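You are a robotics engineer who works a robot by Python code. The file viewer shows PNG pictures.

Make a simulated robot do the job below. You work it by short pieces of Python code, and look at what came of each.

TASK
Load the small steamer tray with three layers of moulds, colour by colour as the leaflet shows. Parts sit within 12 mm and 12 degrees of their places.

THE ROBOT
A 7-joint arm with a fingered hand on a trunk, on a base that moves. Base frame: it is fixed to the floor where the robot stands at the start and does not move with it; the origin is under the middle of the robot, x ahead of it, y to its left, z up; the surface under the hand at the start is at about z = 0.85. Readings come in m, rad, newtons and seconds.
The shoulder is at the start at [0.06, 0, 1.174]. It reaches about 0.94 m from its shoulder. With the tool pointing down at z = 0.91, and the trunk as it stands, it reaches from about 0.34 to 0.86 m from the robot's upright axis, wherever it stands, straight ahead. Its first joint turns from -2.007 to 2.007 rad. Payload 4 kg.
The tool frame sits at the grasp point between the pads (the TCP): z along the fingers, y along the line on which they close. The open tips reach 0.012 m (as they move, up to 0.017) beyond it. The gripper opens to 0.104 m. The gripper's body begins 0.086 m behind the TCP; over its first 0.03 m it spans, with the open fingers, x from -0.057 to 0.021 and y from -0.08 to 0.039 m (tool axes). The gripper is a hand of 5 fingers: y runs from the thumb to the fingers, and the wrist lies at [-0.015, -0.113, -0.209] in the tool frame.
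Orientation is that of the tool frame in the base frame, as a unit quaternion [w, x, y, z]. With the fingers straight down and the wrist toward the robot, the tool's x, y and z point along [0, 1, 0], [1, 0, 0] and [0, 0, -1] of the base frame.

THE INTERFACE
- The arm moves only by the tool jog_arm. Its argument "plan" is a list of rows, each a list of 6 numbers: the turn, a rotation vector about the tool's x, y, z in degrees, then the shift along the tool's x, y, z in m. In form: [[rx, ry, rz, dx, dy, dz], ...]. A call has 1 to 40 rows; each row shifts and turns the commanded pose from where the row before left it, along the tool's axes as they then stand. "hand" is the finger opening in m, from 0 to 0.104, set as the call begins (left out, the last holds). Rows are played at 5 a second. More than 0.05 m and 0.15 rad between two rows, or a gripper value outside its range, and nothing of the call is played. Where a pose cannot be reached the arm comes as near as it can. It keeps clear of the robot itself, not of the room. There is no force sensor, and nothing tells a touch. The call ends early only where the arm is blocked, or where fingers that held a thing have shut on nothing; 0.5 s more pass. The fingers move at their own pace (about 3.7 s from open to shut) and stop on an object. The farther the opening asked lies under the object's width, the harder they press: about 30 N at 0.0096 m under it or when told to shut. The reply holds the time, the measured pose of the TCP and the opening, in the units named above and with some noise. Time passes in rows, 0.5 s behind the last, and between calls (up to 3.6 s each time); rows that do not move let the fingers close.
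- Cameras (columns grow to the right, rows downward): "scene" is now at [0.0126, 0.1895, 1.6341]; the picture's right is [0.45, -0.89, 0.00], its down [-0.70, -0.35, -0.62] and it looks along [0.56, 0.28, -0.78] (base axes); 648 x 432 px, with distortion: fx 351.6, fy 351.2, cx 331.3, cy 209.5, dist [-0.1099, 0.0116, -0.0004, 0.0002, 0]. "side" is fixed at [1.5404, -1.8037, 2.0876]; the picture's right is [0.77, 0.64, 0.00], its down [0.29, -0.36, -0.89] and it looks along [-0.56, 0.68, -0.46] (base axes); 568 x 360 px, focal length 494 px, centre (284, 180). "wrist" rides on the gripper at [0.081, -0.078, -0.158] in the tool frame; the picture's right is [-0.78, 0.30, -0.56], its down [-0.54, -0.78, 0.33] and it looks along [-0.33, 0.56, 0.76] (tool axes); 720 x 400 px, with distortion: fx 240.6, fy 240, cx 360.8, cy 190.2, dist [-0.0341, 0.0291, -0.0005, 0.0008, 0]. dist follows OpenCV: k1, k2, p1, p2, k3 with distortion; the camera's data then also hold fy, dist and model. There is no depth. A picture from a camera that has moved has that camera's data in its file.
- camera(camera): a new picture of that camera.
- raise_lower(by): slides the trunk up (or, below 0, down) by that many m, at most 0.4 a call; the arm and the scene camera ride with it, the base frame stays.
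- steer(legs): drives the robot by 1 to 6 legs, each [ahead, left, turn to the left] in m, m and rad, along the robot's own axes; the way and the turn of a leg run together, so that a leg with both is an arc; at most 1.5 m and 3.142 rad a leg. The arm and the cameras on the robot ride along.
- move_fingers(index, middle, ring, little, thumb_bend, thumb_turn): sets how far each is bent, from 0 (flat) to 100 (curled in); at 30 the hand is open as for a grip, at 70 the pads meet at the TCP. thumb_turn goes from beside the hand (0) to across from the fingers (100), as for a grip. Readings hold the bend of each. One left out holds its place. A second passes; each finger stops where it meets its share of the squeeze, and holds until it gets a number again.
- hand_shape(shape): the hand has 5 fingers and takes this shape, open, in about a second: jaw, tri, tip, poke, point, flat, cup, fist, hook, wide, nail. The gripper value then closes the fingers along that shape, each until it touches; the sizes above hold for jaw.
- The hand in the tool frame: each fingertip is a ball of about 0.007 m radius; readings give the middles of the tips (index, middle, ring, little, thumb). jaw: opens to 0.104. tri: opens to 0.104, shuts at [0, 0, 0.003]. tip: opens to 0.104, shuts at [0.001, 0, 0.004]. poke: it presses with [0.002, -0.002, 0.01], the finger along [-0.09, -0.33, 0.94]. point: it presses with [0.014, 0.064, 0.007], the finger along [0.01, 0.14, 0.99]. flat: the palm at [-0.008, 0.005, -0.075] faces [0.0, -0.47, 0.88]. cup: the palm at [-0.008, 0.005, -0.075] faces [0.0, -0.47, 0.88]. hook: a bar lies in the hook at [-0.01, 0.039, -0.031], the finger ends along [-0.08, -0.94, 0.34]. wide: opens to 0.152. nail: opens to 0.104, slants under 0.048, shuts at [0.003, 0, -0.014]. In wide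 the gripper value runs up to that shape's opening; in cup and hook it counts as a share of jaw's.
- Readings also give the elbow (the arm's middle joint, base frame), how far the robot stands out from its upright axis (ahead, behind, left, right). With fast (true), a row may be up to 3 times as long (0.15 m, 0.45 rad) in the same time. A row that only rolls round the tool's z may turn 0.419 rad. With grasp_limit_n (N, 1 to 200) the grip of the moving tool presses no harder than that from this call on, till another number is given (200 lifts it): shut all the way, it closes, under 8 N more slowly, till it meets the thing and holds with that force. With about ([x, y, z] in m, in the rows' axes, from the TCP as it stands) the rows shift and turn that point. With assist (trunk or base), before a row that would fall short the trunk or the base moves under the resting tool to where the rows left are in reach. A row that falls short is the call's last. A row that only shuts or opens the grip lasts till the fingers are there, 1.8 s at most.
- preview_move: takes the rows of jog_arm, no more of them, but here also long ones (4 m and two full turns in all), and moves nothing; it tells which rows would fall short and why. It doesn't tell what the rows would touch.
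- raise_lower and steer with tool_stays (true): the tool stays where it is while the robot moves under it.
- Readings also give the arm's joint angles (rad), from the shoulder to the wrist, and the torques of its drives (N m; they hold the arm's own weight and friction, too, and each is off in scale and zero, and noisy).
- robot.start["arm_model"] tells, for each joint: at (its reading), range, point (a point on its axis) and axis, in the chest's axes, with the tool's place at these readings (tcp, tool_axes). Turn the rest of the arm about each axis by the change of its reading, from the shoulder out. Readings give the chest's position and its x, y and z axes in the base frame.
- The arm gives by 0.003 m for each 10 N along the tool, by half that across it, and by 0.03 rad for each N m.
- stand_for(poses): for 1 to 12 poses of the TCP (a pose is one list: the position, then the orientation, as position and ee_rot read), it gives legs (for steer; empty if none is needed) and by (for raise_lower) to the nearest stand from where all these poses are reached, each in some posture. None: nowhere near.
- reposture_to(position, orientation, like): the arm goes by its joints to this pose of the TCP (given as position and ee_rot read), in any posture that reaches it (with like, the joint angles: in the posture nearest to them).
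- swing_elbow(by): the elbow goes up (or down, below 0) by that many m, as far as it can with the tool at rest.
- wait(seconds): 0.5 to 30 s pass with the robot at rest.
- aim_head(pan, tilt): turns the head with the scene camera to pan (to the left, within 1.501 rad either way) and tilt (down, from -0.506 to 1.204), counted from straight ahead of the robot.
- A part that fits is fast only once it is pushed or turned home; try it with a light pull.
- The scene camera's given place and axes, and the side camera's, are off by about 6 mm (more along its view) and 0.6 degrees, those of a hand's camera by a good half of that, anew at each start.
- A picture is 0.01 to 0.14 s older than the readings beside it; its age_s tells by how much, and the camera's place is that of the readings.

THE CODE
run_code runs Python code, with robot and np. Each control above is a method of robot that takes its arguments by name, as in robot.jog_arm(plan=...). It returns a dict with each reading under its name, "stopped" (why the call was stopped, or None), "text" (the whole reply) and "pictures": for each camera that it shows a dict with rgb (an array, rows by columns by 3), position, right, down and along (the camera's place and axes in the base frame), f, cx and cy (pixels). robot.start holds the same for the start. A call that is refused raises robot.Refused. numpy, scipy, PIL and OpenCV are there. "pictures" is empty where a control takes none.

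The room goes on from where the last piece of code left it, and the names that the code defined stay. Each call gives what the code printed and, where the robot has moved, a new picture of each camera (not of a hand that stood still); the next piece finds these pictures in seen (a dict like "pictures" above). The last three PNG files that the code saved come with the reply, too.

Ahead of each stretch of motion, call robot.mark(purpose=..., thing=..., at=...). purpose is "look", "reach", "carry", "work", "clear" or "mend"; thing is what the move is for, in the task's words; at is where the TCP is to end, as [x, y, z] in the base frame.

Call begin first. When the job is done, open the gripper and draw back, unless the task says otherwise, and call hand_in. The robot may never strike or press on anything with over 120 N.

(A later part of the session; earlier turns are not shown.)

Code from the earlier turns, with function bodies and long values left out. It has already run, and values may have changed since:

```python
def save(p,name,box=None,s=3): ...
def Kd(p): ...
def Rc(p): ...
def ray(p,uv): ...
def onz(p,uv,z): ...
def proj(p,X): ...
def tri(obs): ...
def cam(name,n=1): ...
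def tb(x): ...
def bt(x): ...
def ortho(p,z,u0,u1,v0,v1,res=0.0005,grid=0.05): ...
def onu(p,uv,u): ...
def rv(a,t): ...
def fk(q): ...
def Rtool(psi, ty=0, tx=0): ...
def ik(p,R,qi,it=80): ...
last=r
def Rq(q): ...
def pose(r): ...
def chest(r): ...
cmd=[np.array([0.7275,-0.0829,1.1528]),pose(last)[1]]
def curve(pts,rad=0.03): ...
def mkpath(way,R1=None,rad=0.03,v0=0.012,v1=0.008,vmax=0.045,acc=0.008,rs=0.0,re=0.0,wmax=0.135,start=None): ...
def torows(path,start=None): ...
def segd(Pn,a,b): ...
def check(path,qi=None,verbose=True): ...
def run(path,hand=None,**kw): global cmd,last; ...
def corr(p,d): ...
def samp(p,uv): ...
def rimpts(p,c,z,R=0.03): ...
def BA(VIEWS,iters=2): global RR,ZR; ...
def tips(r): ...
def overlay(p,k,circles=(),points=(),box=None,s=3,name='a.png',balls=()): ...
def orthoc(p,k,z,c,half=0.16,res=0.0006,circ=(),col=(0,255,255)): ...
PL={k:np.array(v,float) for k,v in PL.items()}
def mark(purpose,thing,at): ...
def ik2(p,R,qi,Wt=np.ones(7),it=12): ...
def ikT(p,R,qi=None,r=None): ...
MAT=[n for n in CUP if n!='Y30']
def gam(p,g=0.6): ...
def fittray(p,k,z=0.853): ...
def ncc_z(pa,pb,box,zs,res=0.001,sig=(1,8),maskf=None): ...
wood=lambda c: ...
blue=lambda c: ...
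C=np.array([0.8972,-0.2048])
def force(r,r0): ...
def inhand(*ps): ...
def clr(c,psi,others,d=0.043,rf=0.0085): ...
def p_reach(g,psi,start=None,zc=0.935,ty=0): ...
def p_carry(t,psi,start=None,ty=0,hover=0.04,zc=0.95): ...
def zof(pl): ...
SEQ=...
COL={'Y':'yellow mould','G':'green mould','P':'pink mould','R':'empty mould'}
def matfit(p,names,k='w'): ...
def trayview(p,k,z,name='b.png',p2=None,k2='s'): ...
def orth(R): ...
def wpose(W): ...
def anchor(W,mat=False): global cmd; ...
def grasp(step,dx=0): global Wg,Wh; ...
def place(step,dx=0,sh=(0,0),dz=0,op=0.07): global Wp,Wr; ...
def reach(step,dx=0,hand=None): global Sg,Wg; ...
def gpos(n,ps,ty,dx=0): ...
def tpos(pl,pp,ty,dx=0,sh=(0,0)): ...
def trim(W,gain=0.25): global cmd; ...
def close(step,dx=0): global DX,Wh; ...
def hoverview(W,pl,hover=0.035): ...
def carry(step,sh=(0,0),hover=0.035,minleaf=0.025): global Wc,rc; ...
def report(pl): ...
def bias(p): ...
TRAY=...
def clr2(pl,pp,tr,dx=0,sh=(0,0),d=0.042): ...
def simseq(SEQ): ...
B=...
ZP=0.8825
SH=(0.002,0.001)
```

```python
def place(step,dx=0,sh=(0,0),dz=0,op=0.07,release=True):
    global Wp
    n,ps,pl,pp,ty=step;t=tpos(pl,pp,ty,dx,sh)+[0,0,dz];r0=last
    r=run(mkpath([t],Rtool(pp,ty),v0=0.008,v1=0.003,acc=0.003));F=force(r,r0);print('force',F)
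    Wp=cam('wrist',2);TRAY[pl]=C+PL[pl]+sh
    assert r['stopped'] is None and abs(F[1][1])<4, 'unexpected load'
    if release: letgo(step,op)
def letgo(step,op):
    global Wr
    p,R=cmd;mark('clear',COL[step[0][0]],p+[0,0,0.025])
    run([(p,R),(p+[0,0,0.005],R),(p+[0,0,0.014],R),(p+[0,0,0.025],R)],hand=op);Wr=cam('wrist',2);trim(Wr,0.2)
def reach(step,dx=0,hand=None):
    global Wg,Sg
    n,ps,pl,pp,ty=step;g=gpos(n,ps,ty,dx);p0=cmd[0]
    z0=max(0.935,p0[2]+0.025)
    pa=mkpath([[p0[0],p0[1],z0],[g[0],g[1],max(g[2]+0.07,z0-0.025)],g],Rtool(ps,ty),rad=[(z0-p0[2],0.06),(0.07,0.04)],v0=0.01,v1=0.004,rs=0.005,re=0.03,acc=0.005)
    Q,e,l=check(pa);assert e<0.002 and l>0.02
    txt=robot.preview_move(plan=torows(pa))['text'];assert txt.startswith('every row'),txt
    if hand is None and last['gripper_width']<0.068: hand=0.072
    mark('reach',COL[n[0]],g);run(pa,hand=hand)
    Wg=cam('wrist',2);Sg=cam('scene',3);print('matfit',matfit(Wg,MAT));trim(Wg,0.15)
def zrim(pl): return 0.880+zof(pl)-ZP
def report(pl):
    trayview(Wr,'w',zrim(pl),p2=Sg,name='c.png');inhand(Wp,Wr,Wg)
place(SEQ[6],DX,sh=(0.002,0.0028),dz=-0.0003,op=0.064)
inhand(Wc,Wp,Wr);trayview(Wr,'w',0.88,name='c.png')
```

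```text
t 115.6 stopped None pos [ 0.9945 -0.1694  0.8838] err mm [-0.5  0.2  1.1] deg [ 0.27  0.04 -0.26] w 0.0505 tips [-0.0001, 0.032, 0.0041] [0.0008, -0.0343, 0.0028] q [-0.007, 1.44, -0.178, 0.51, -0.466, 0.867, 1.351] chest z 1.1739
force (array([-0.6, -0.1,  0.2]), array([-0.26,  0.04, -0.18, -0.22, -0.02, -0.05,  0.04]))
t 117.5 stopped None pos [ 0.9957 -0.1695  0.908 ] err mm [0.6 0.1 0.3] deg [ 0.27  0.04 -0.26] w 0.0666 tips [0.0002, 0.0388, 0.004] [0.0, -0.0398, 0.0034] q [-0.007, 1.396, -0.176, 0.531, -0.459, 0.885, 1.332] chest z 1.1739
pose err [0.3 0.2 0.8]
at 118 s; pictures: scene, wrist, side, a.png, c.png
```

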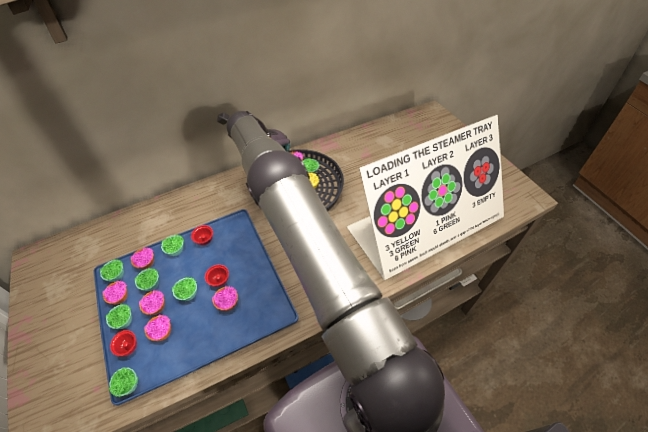

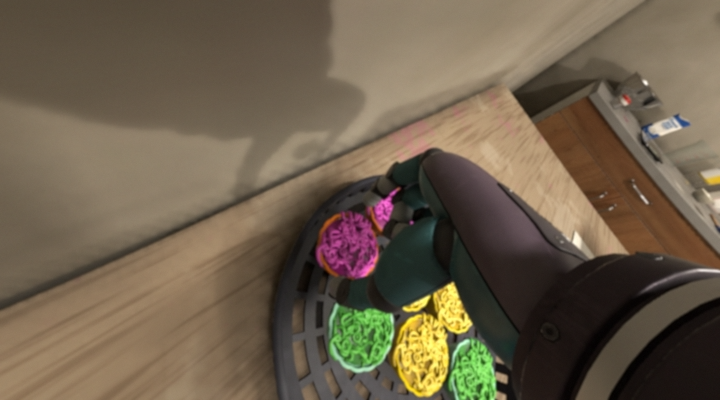

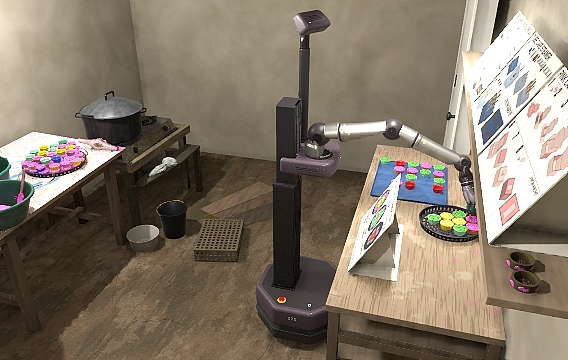

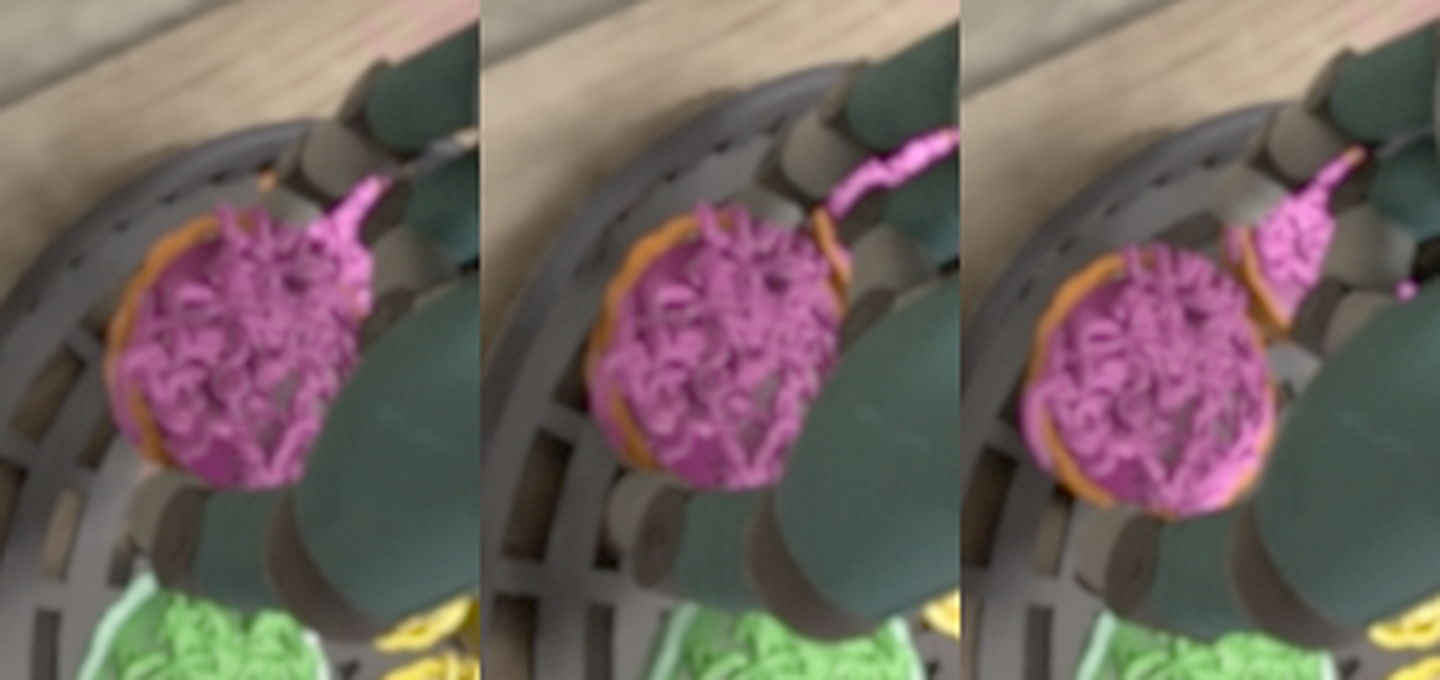

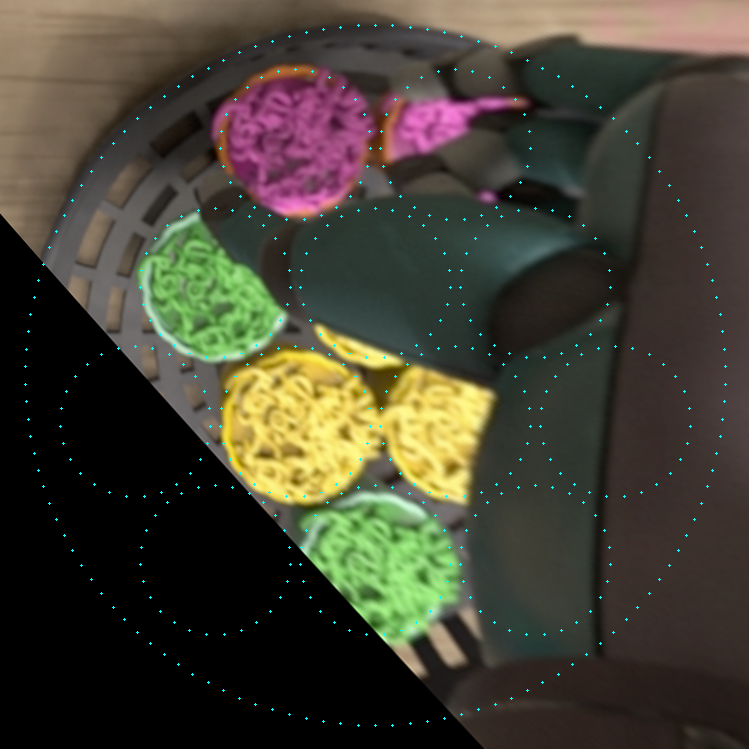

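```python
ZG=0.883;ZP=0.882
reach(SEQ[7]);report('Ptl')
close(SEQ[7]);carry(SEQ[7],sh=(0.0005,-0.002));inhand(Wg,Wh,Wc)
```

```text
rows 24 ikerr 0.0000 leaf clear 0.173 min|q6| 0.73 max dq 0.11 qend [-1.05  1.02 -0.19  1.43 -0.59  0.97  2.  ]
t 122.8 stopped None pos [0.6288 0.2669 0.882 ] err mm [ 0.9 -0.3  0.3] deg [-0.11 -0.26 -0.26] w 0.0745 tips [-0.0008, 0.043, 0.0037] [0.0006, -0.0438, 0.0032] q [-1.04, 1.018, -0.183, 1.438, -0.599, 0.967, 2.012] chest z 1.1736
matfit (array([-0.2,  0.7, -0.1]), 187)
pose err [ 1.1 -1.1 -1.1]
t 124.6 stopped None pos [0.6288 0.2668 0.8818] err mm [ 0.7 -0.2  0.3] deg [-0.11 -0.26 -0.26] w 0.0505 tips [-0.0003, 0.0308, 0.004] [-0.0005, -0.0364, 0.0032] q [-1.04, 1.018, -0.183, 1.438, -0.599, 0.967, 2.012] chest z 1.1736
dx mm -0.2 (array([-0.2,  0.6, -0.1]), 172)
rows 23 ikerr 0.0000 leaf clear 0.071 min|q6| 0.39 max dq 0.11 qend [ 0.26  1.06 -0.05  1.18 -0.72  0.4   0.88]
leaf at place 0.057
t 129.8 stopped None pos [ 0.8782 -0.3025  0.9188] err mm [-2.6  0.3  0.8] deg [ 0.01  0.16 -0.15] w 0.0504 tips [-0.0003, 0.0308, 0.004] [0.0007, -0.0365, 0.0025] q [0.258, 1.049, -0.054, 1.201, -0.726, 0.4, 0.894] chest z 1.1749
pose err [-1.1  0.7  1.5]
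at 130 s; pictures: scene, wrist, side, c.png, b.png, a.png
```

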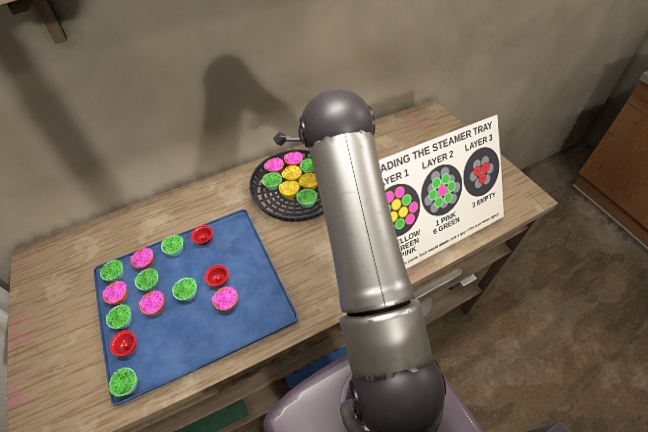

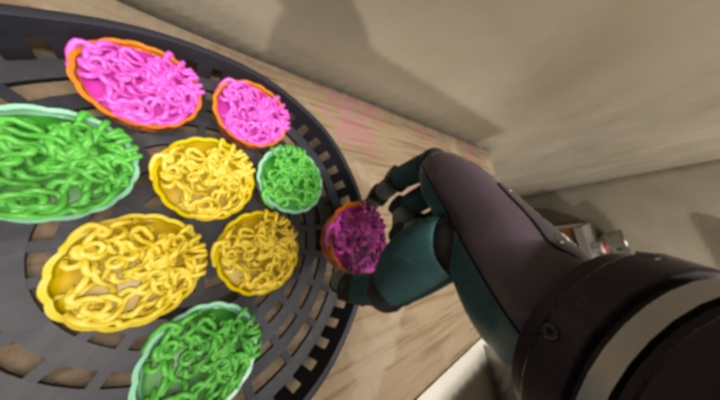

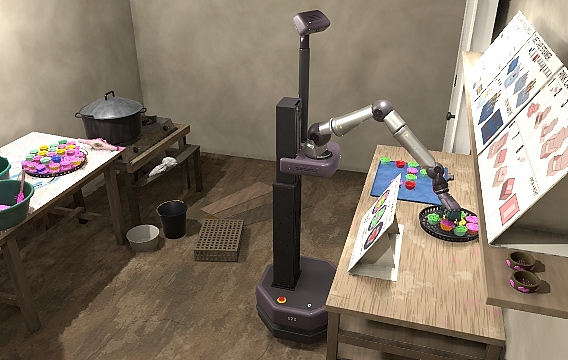

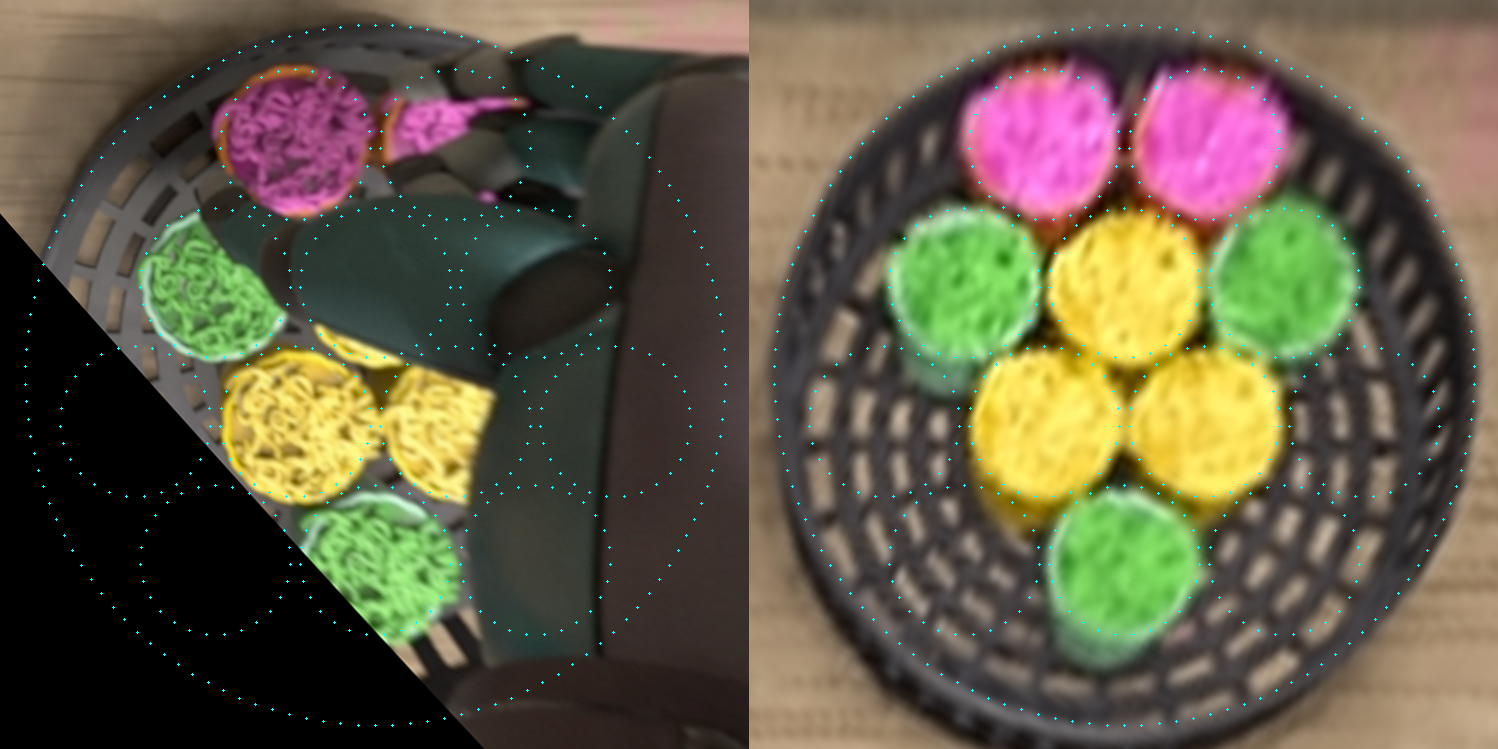

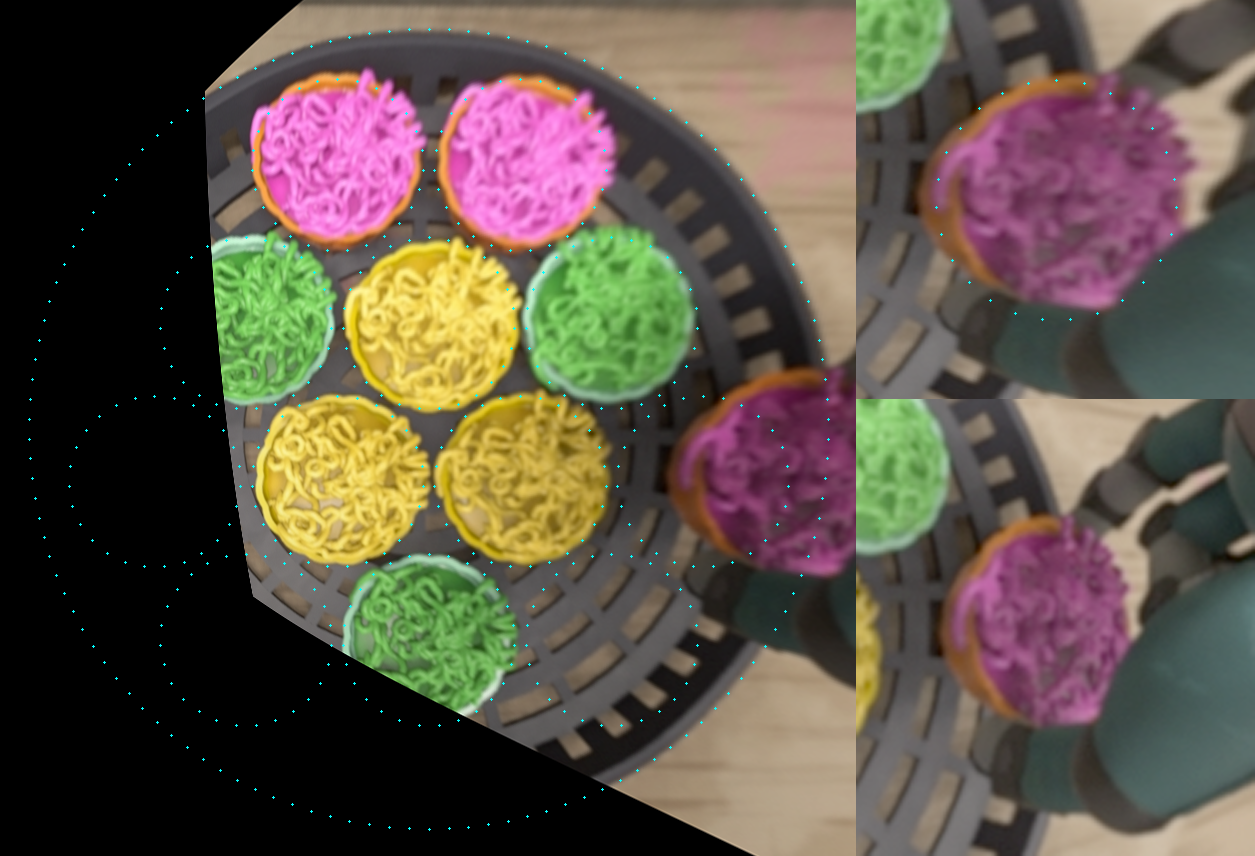

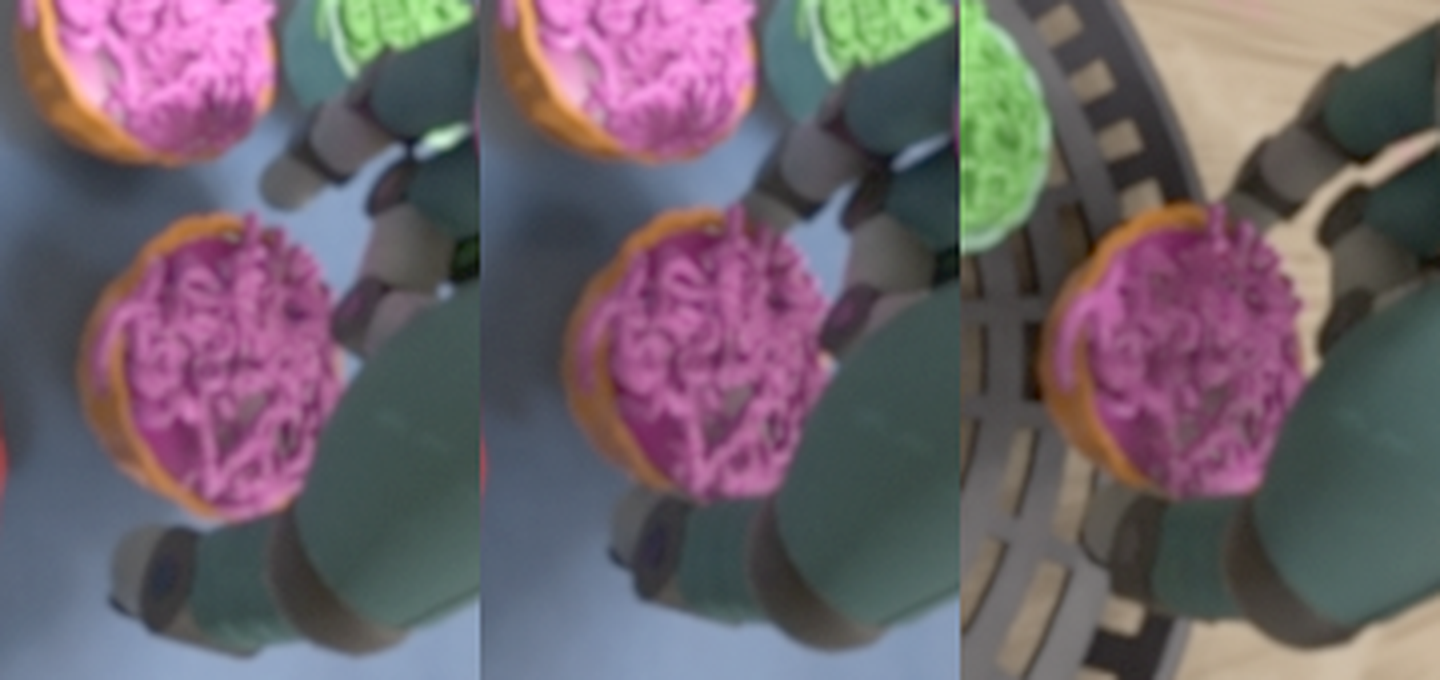

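```python
place(SEQ[7],DX,sh=(0.0005,-0.0015),dz=-0.0015,op=0.068)
reach(SEQ[8],dx=-0.003);report('Pr')
close(SEQ[8]);SH=(-0.002,-0.002);print(clr2('Pbr',-60,TRAY,DX,SH,0.04))
carry(SEQ[8],sh=SH);inhand(Wg,Wh,Wc)
```

```text
t 131.4 stopped None pos [ 0.8793 -0.3013  0.8802] err mm [-1.5  1.1 -1.3] deg [ 0.13  0.19 -0.07] w 0.0504 tips [-0.0007, 0.0318, 0.0039] [0.0003, -0.0353, 0.0032] q [0.229, 1.126, -0.106, 1.182, -0.731, 0.342, 0.948] chest z 1.1749
force (array([-0.2,  0.3, -0.2]), array([ 0.01, -0.2 , -0.32, -0.22,  0.1 , -0.01, -0.02]))
t 133.3 stopped None pos [ 0.8804 -0.3033  0.905 ] err mm [-0.4 -0.9 -1.5] deg [ 0.02  0.16 -0.06] w 0.0707 tips [0.0001, 0.0408, 0.0041] [-0.0006, -0.0424, 0.0027] q [0.243, 1.075, -0.08, 1.196, -0.717, 0.375, 0.909] chest z 1.1749
pose err [-0.4  0.1  0.3]
rows 24 ikerr 0.0000 leaf clear 0.073 min|q6| 0.38 max dq 0.11 qend [-0.98  1.1  -0.25  1.29 -0.52  0.95  2.07]
t 139.2 stopped None pos [0.6944 0.2649 0.8825] err mm [-1.1  0.3  0.8] deg [-0.02  0.11  0.04] w 0.0707 tips [0.0001, 0.0408, 0.0041] [-0.0006, -0.0424, 0.0027] q [-0.956, 1.084, -0.222, 1.293, -0.546, 0.956, 2.084] chest z 1.1744
matfit (array([-0.6, -0.3,  0.6]), 202)
pose err [-0.4 -0.8 -0.2]
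t 141.0 stopped None pos [0.6945 0.2649 0.8824] err mm [-0.9  0.3  0.7] deg [-0.02  0.11  0.04] w 0.0499 tips [0.0008, 0.0326, 0.0044] [0.0002, -0.0339, 0.0033] q [-0.955, 1.084, -0.222, 1.293, -0.546, 0.955, 2.084] chest z 1.1744
dx mm -2.8 (array([-0.8, -0.3,  0.6]), 190)
[ 3.1  8.4  0.7 21.3  5.   2.9]
rows 21 ikerr 0.0000 leaf clear 0.068 min|q6| 0.41 max dq 0.09 qend [ 0.03  0.97 -0.31  1.44 -0.63  0.41  1.44]
leaf at place 0.068
t 146.5 stopped None pos [ 0.8175 -0.2746  0.9191] err mm [-2.2 -1.6  1.2] deg [ 0.24 -0.1  -0.01] w 0.0495 tips [0.0008, 0.0326, 0.0044] [0.0002, -0.0339, 0.0033] q [0.016, 0.956, -0.333, 1.457, -0.606, 0.393, 1.429] chest z 1.1738
pose err [-1.9 -1.4  3.1]
at 147 s; pictures: scene, wrist, side, c.png, b.png, a.png
```

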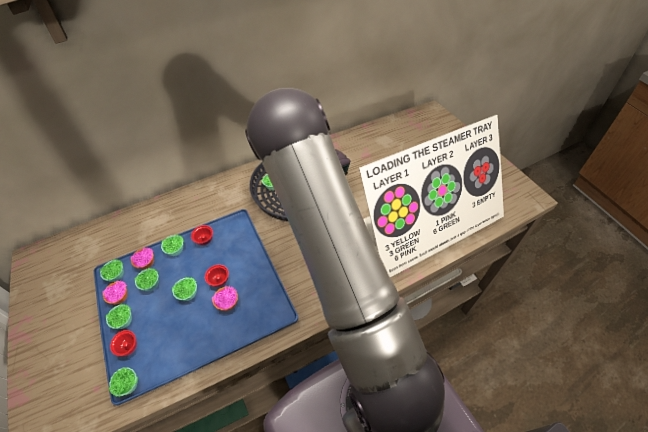

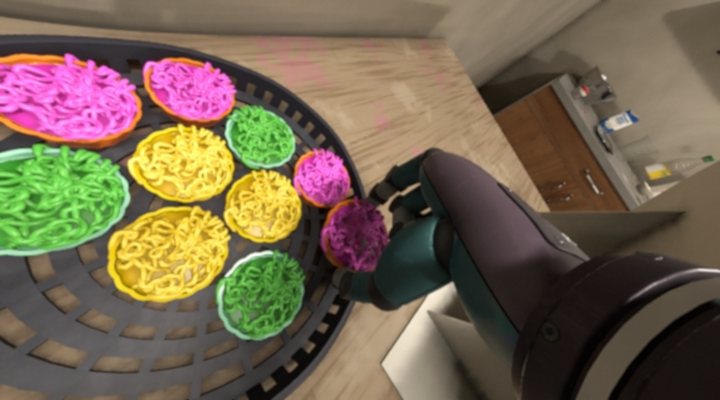

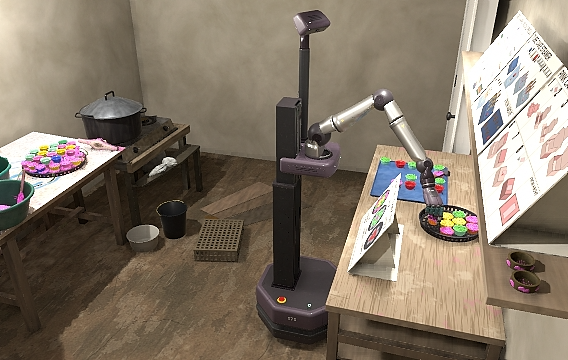

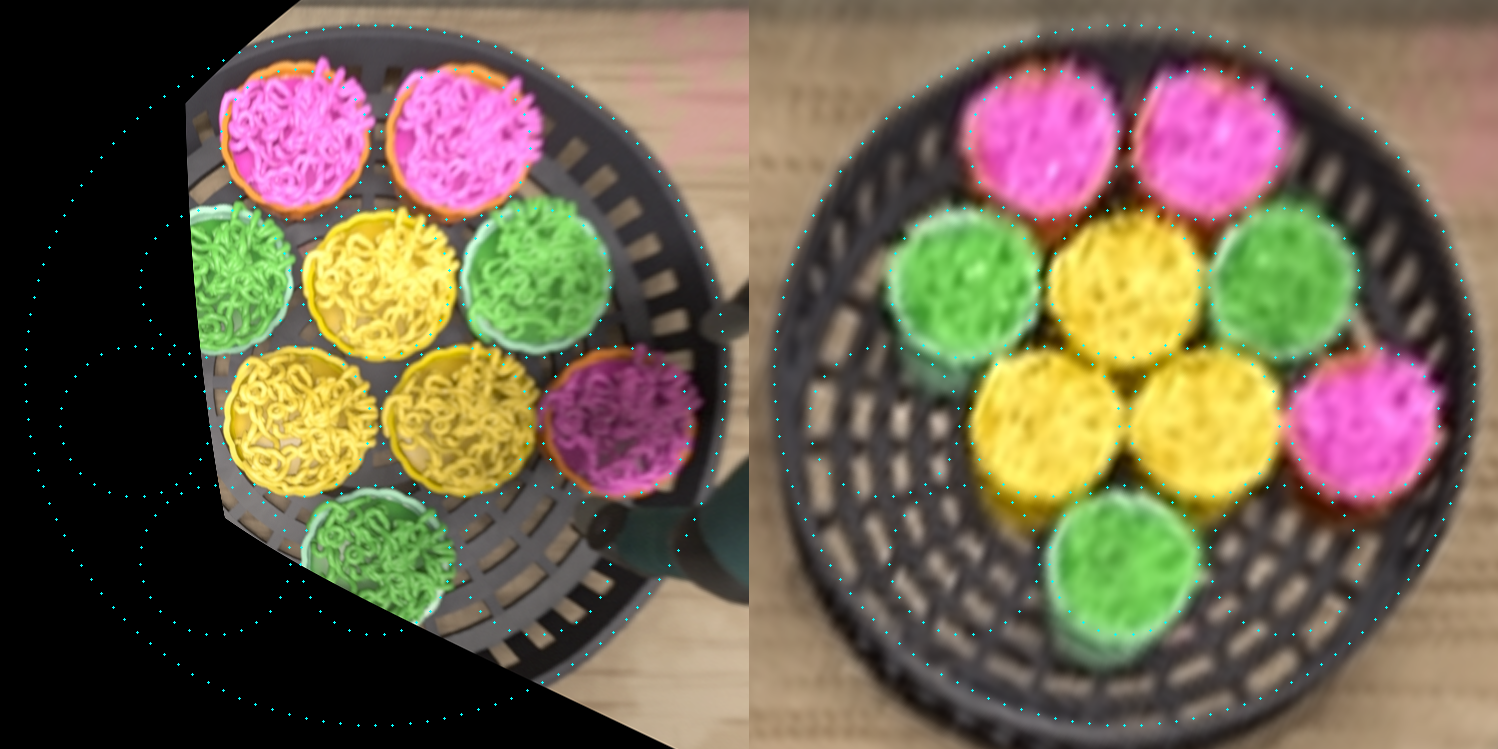

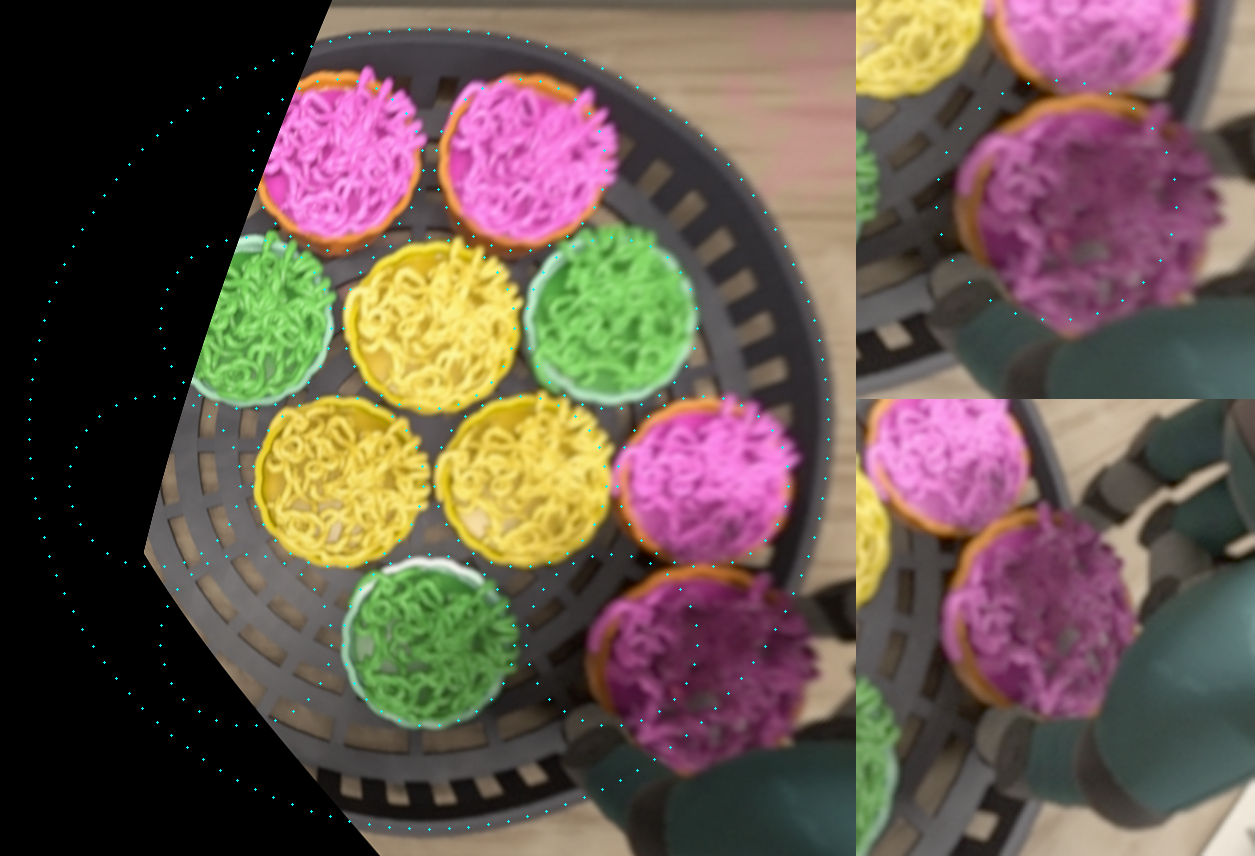

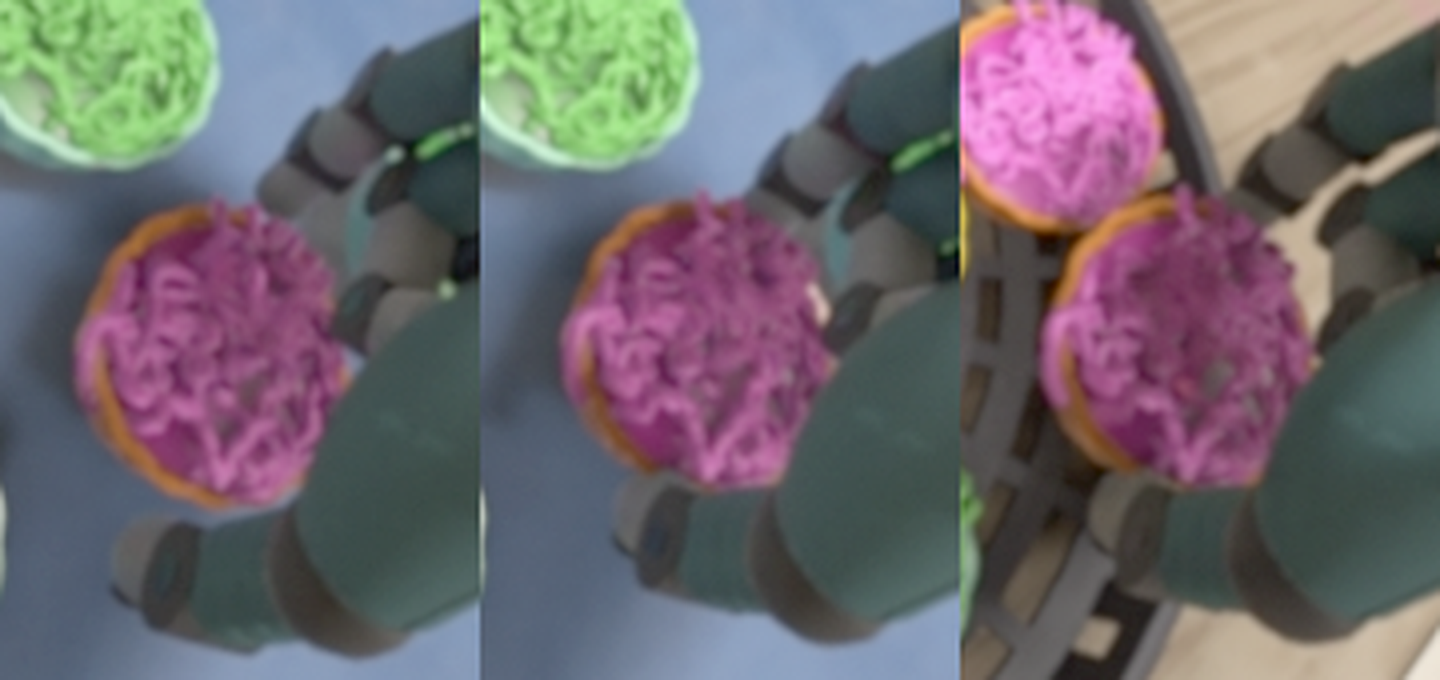

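```python
place(SEQ[8],DX,sh=(-0.0017,-0.0003),dz=-0.0005,op=0.063)
inhand(Wc,Wp,Wr);trayview(Wr,'w',0.88,name='c.png')
simseq(SEQ[9:11]+[('P14',-38,'2c',-35,0)])
simseq([('P03',-38,'Pl',10,-8)]+SEQ[10:11]+[('P14',-38,'2c',-35,0)])
simseq([('P14',-38,'Pl',10,0),('P03',-60,'Pbl',-120,0),('P31',-90,'2c',-70,0)])
```

```text
t 148.0 stopped None pos [ 0.8203 -0.2705  0.8834] err mm [0.3 0.8 1. ] deg [ 0.24 -0.22 -0.01] w 0.0495 tips [0.0008, 0.0326, 0.0044] [0.0002, -0.0339, 0.0033] q [-0.003, 1.042, -0.351, 1.435, -0.632, 0.351, 1.504] chest z 1.1733
force (array([0.7, 0. , 0.3]), array([-0.06,  0.38, -0.34,  0.51,  0.01, -0.09, -0.01]))
t 150.0 stopped None pos [ 0.8204 -0.271   0.9085] err mm [0.5 0.3 1.1] deg [ 0.12 -0.11 -0.06] w 0.0618 tips [0.0, 0.0395, 0.0034] [-0.0003, -0.0395, 0.0027] q [0.007, 0.984, -0.333, 1.449, -0.623, 0.386, 1.464] chest z 1.1734
pose err [0.3 1.6 1.5]
P03 -38 clr 7 e 0.000 q6 0.39 [-0.7  1.3 -0.2  0.8 -0.6  1.   1.7] | Pl 12 0 [ 6.2 18.9 31.2 19.3] e 0.000 leaf 0.067 q6 0.20 [ 0.5  1.1  0.6  1.4 -0.9  0.2  0.2]
P31 -80 clr 37 e 0.000 q6 0.05 [-1.2  1.  -0.7  1.7  0.   0.9  2.1] | Pbl -120 0 [-2.9 27.2 -3.8 11.5] e 0.000 leaf 0.189 q6 0.86 [-0.3  1.4 -0.8  0.9  0.2  1.4  2. ]
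P14 -38 clr 6 e 0.000 q6 1.04 [-1.   1.4 -0.6  0.8 -0.1  1.   1.6] | 2c -35 0 [50. 50. 50. 50.] e 0.000 leaf 0.121 q6 0.28 [-0.   1.1 -0.3  1.3 -0.1  0.3  0.7]
P03 -38 clr 7 e 0.000 q6 0.39 [-0.7  1.4 -0.1  0.6 -0.6  1.2  1.5] | Pl 10 -8 [ 4.7 20.2 32.5 18. ] e 0.000 leaf 0.113 q6 0.09 [ 0.2  1.   0.2  1.4 -0.9  0.1  0.5]
P31 -80 clr 37 e 0.000 q6 0.08 [-1.2  1.  -0.7  1.7  0.   0.9  2.1] | Pbl -120 0 [-2.9 27.2 -3.8 11.5] e 0.000 leaf 0.189 q6 0.86 [-0.3  1.4 -0.7  0.9  0.2  1.4  2. ]
P14 -38 clr 6 e 0.000 q6 1.04 [-1.   1.4 -0.6  0.8 -0.1  1.   1.6] | 2c -35 0 [50. 50. 50. 50.] e 0.000 leaf 0.121 q6 0.29 [-0.   1.1 -0.3  1.3 -0.2  0.3  0.7]
P14 -38 clr 6 e 0.000 q6 0.39 [-0.9  1.3 -0.2  0.8 -0.6  1.1  1.8] | Pl 10 0 [ 4.7 20.2 32.5 18. ] e 0.000 leaf 0.072 q6 0.19 [ 0.5  1.1  0.5  1.4 -0.9  0.2  0.3]
P03 -60 clr 11 e 0.000 q6 0.19 [-0.7  1.5 -0.2  0.4 -0.4  1.4  1.9] | Pbl -120 0 [-2.9 27.2 -3.8 11.5] e 0.000 leaf 0.201 q6 1.37 [-0.2  1.3 -0.3  0.9 -0.2  1.4  2.2]
P31 -90 clr 42 e 0.000 q6 1.02 [-0.8  0.9 -0.2  1.6 -0.4  1.   2.5] | 2c -70 0 [50. 50. 50. 50.] e 0.000 leaf 0.168 q6 0.79 [-0.1  1.2 -0.3  1.  -0.5  0.8  1.6]
at 150 s; pictures: scene, wrist, side, a.png, c.png
```

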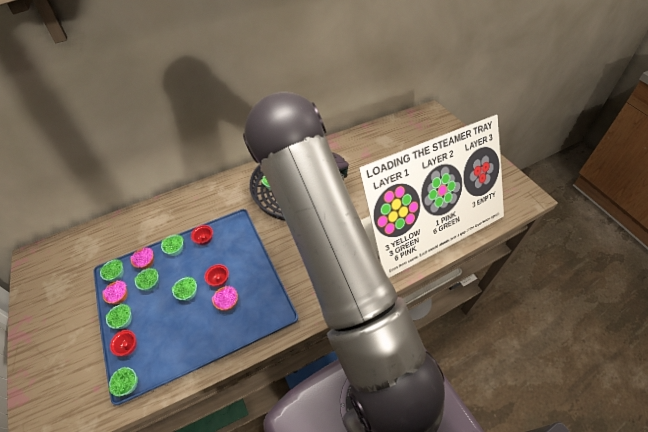

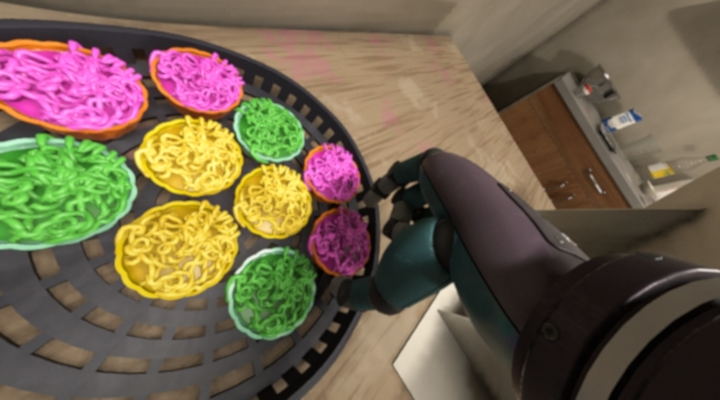

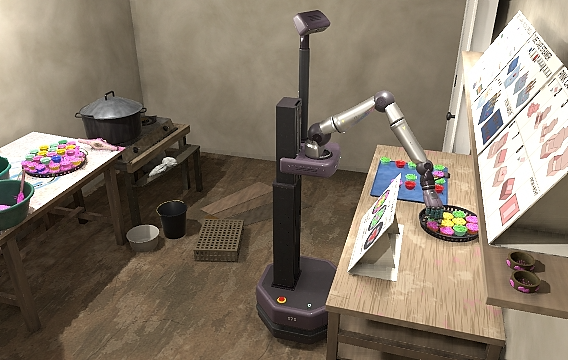

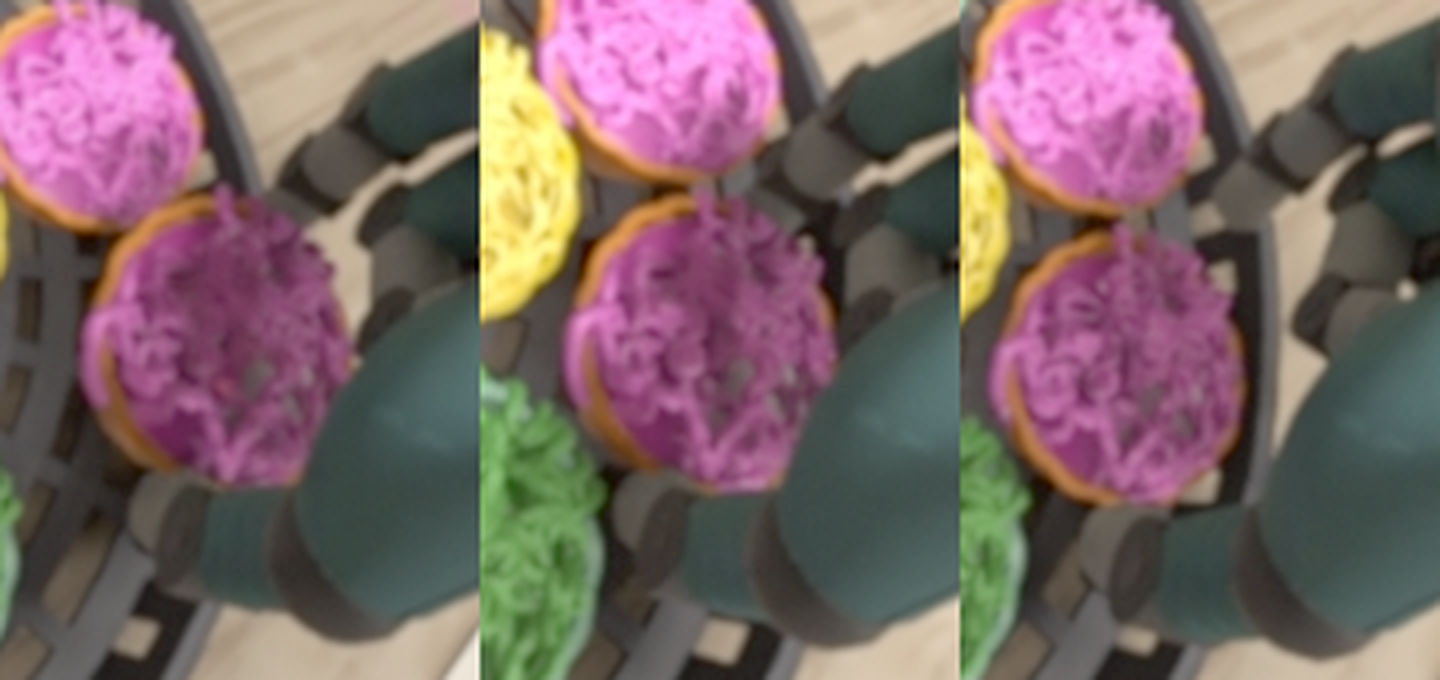

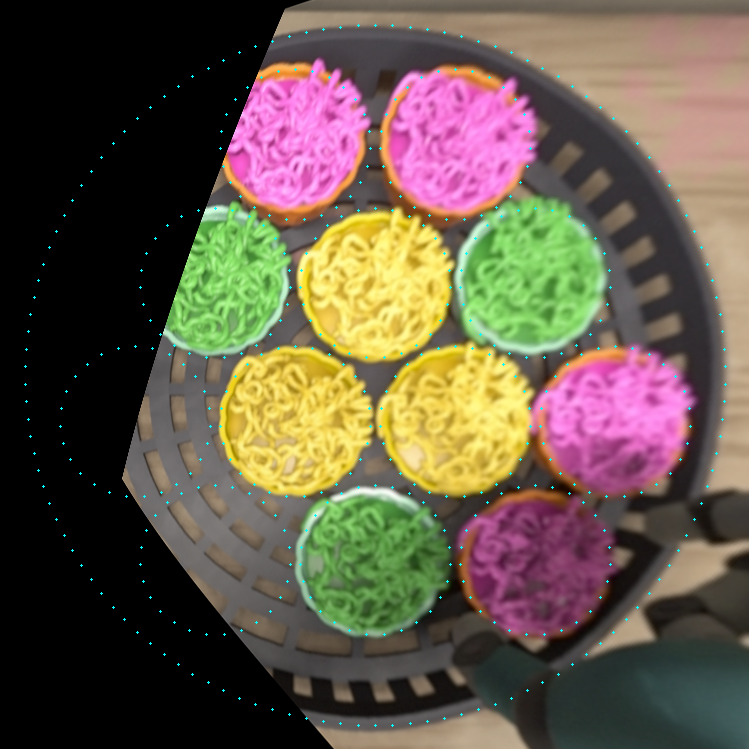

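```python
SEQ[9:12]=[('P14',-41,'Pl',10,0),('P03',-57,'Pbl',-120,0),('P31',-88,'2c',-70,0)]
reach(SEQ[9],hand=0.07);report('Pbr')
close(SEQ[9]);carry(SEQ[9],sh=(0.0005,0.001));inhand(Wg,Wh,Wc)
```

```text
rows 25 ikerr 0.0000 leaf clear 0.072 min|q6| 0.39 max dq 0.08 qend [-0.89  1.33 -0.17  0.74 -0.53  1.13  1.82]
t 156.2 stopped None pos [0.7708 0.3476 0.8831] err mm [ 1.9 -0.5  1.7] deg [ 0.05 -0.22 -0.06] w 0.0662 tips [0.0003, 0.0408, 0.003] [-0.0007, -0.0421, 0.0029] q [-0.887, 1.323, -0.173, 0.756, -0.536, 1.122, 1.822] chest z 1.1737
matfit (array([ 0.2, -0.8,  0.4]), 71)
pose err [ 2.4 -1.4  0.2]
t 157.9 stopped None pos [0.7708 0.3472 0.8828] err mm [ 1.5 -0.6  1.4] deg [ 0.05 -0.22 -0.22] w 0.051 tips [0.0001, 0.0309, 0.0042] [0.0, -0.0348, 0.0029] q [-0.887, 1.323, -0.173, 0.757, -0.538, 1.121, 1.824] chest z 1.1737
dx mm 0.8 (array([ 0.3, -0.8,  0.6]), 56)
rows 20 ikerr 0.0000 leaf clear 0.087 min|q6| 0.19 max dq 0.17 qend [ 0.51  1.06  0.59  1.38 -0.87  0.26  0.27]
leaf at place 0.074
t 163.1 stopped None pos [ 0.8802 -0.1062  0.9197] err mm [-0.5  0.3  2.5] deg [ 0.25  0.05 -0.22] w 0.051 tips [0.0001, 0.0309, 0.0042] [0.0006, -0.0363, 0.0029] q [0.499, 1.047, 0.567, 1.391, -0.85, 0.248, 0.274] chest z 1.173
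pose err [-0.8  0.4  3.5]
at 163 s; pictures: scene, wrist, side, c.png, b.png, a.png
```

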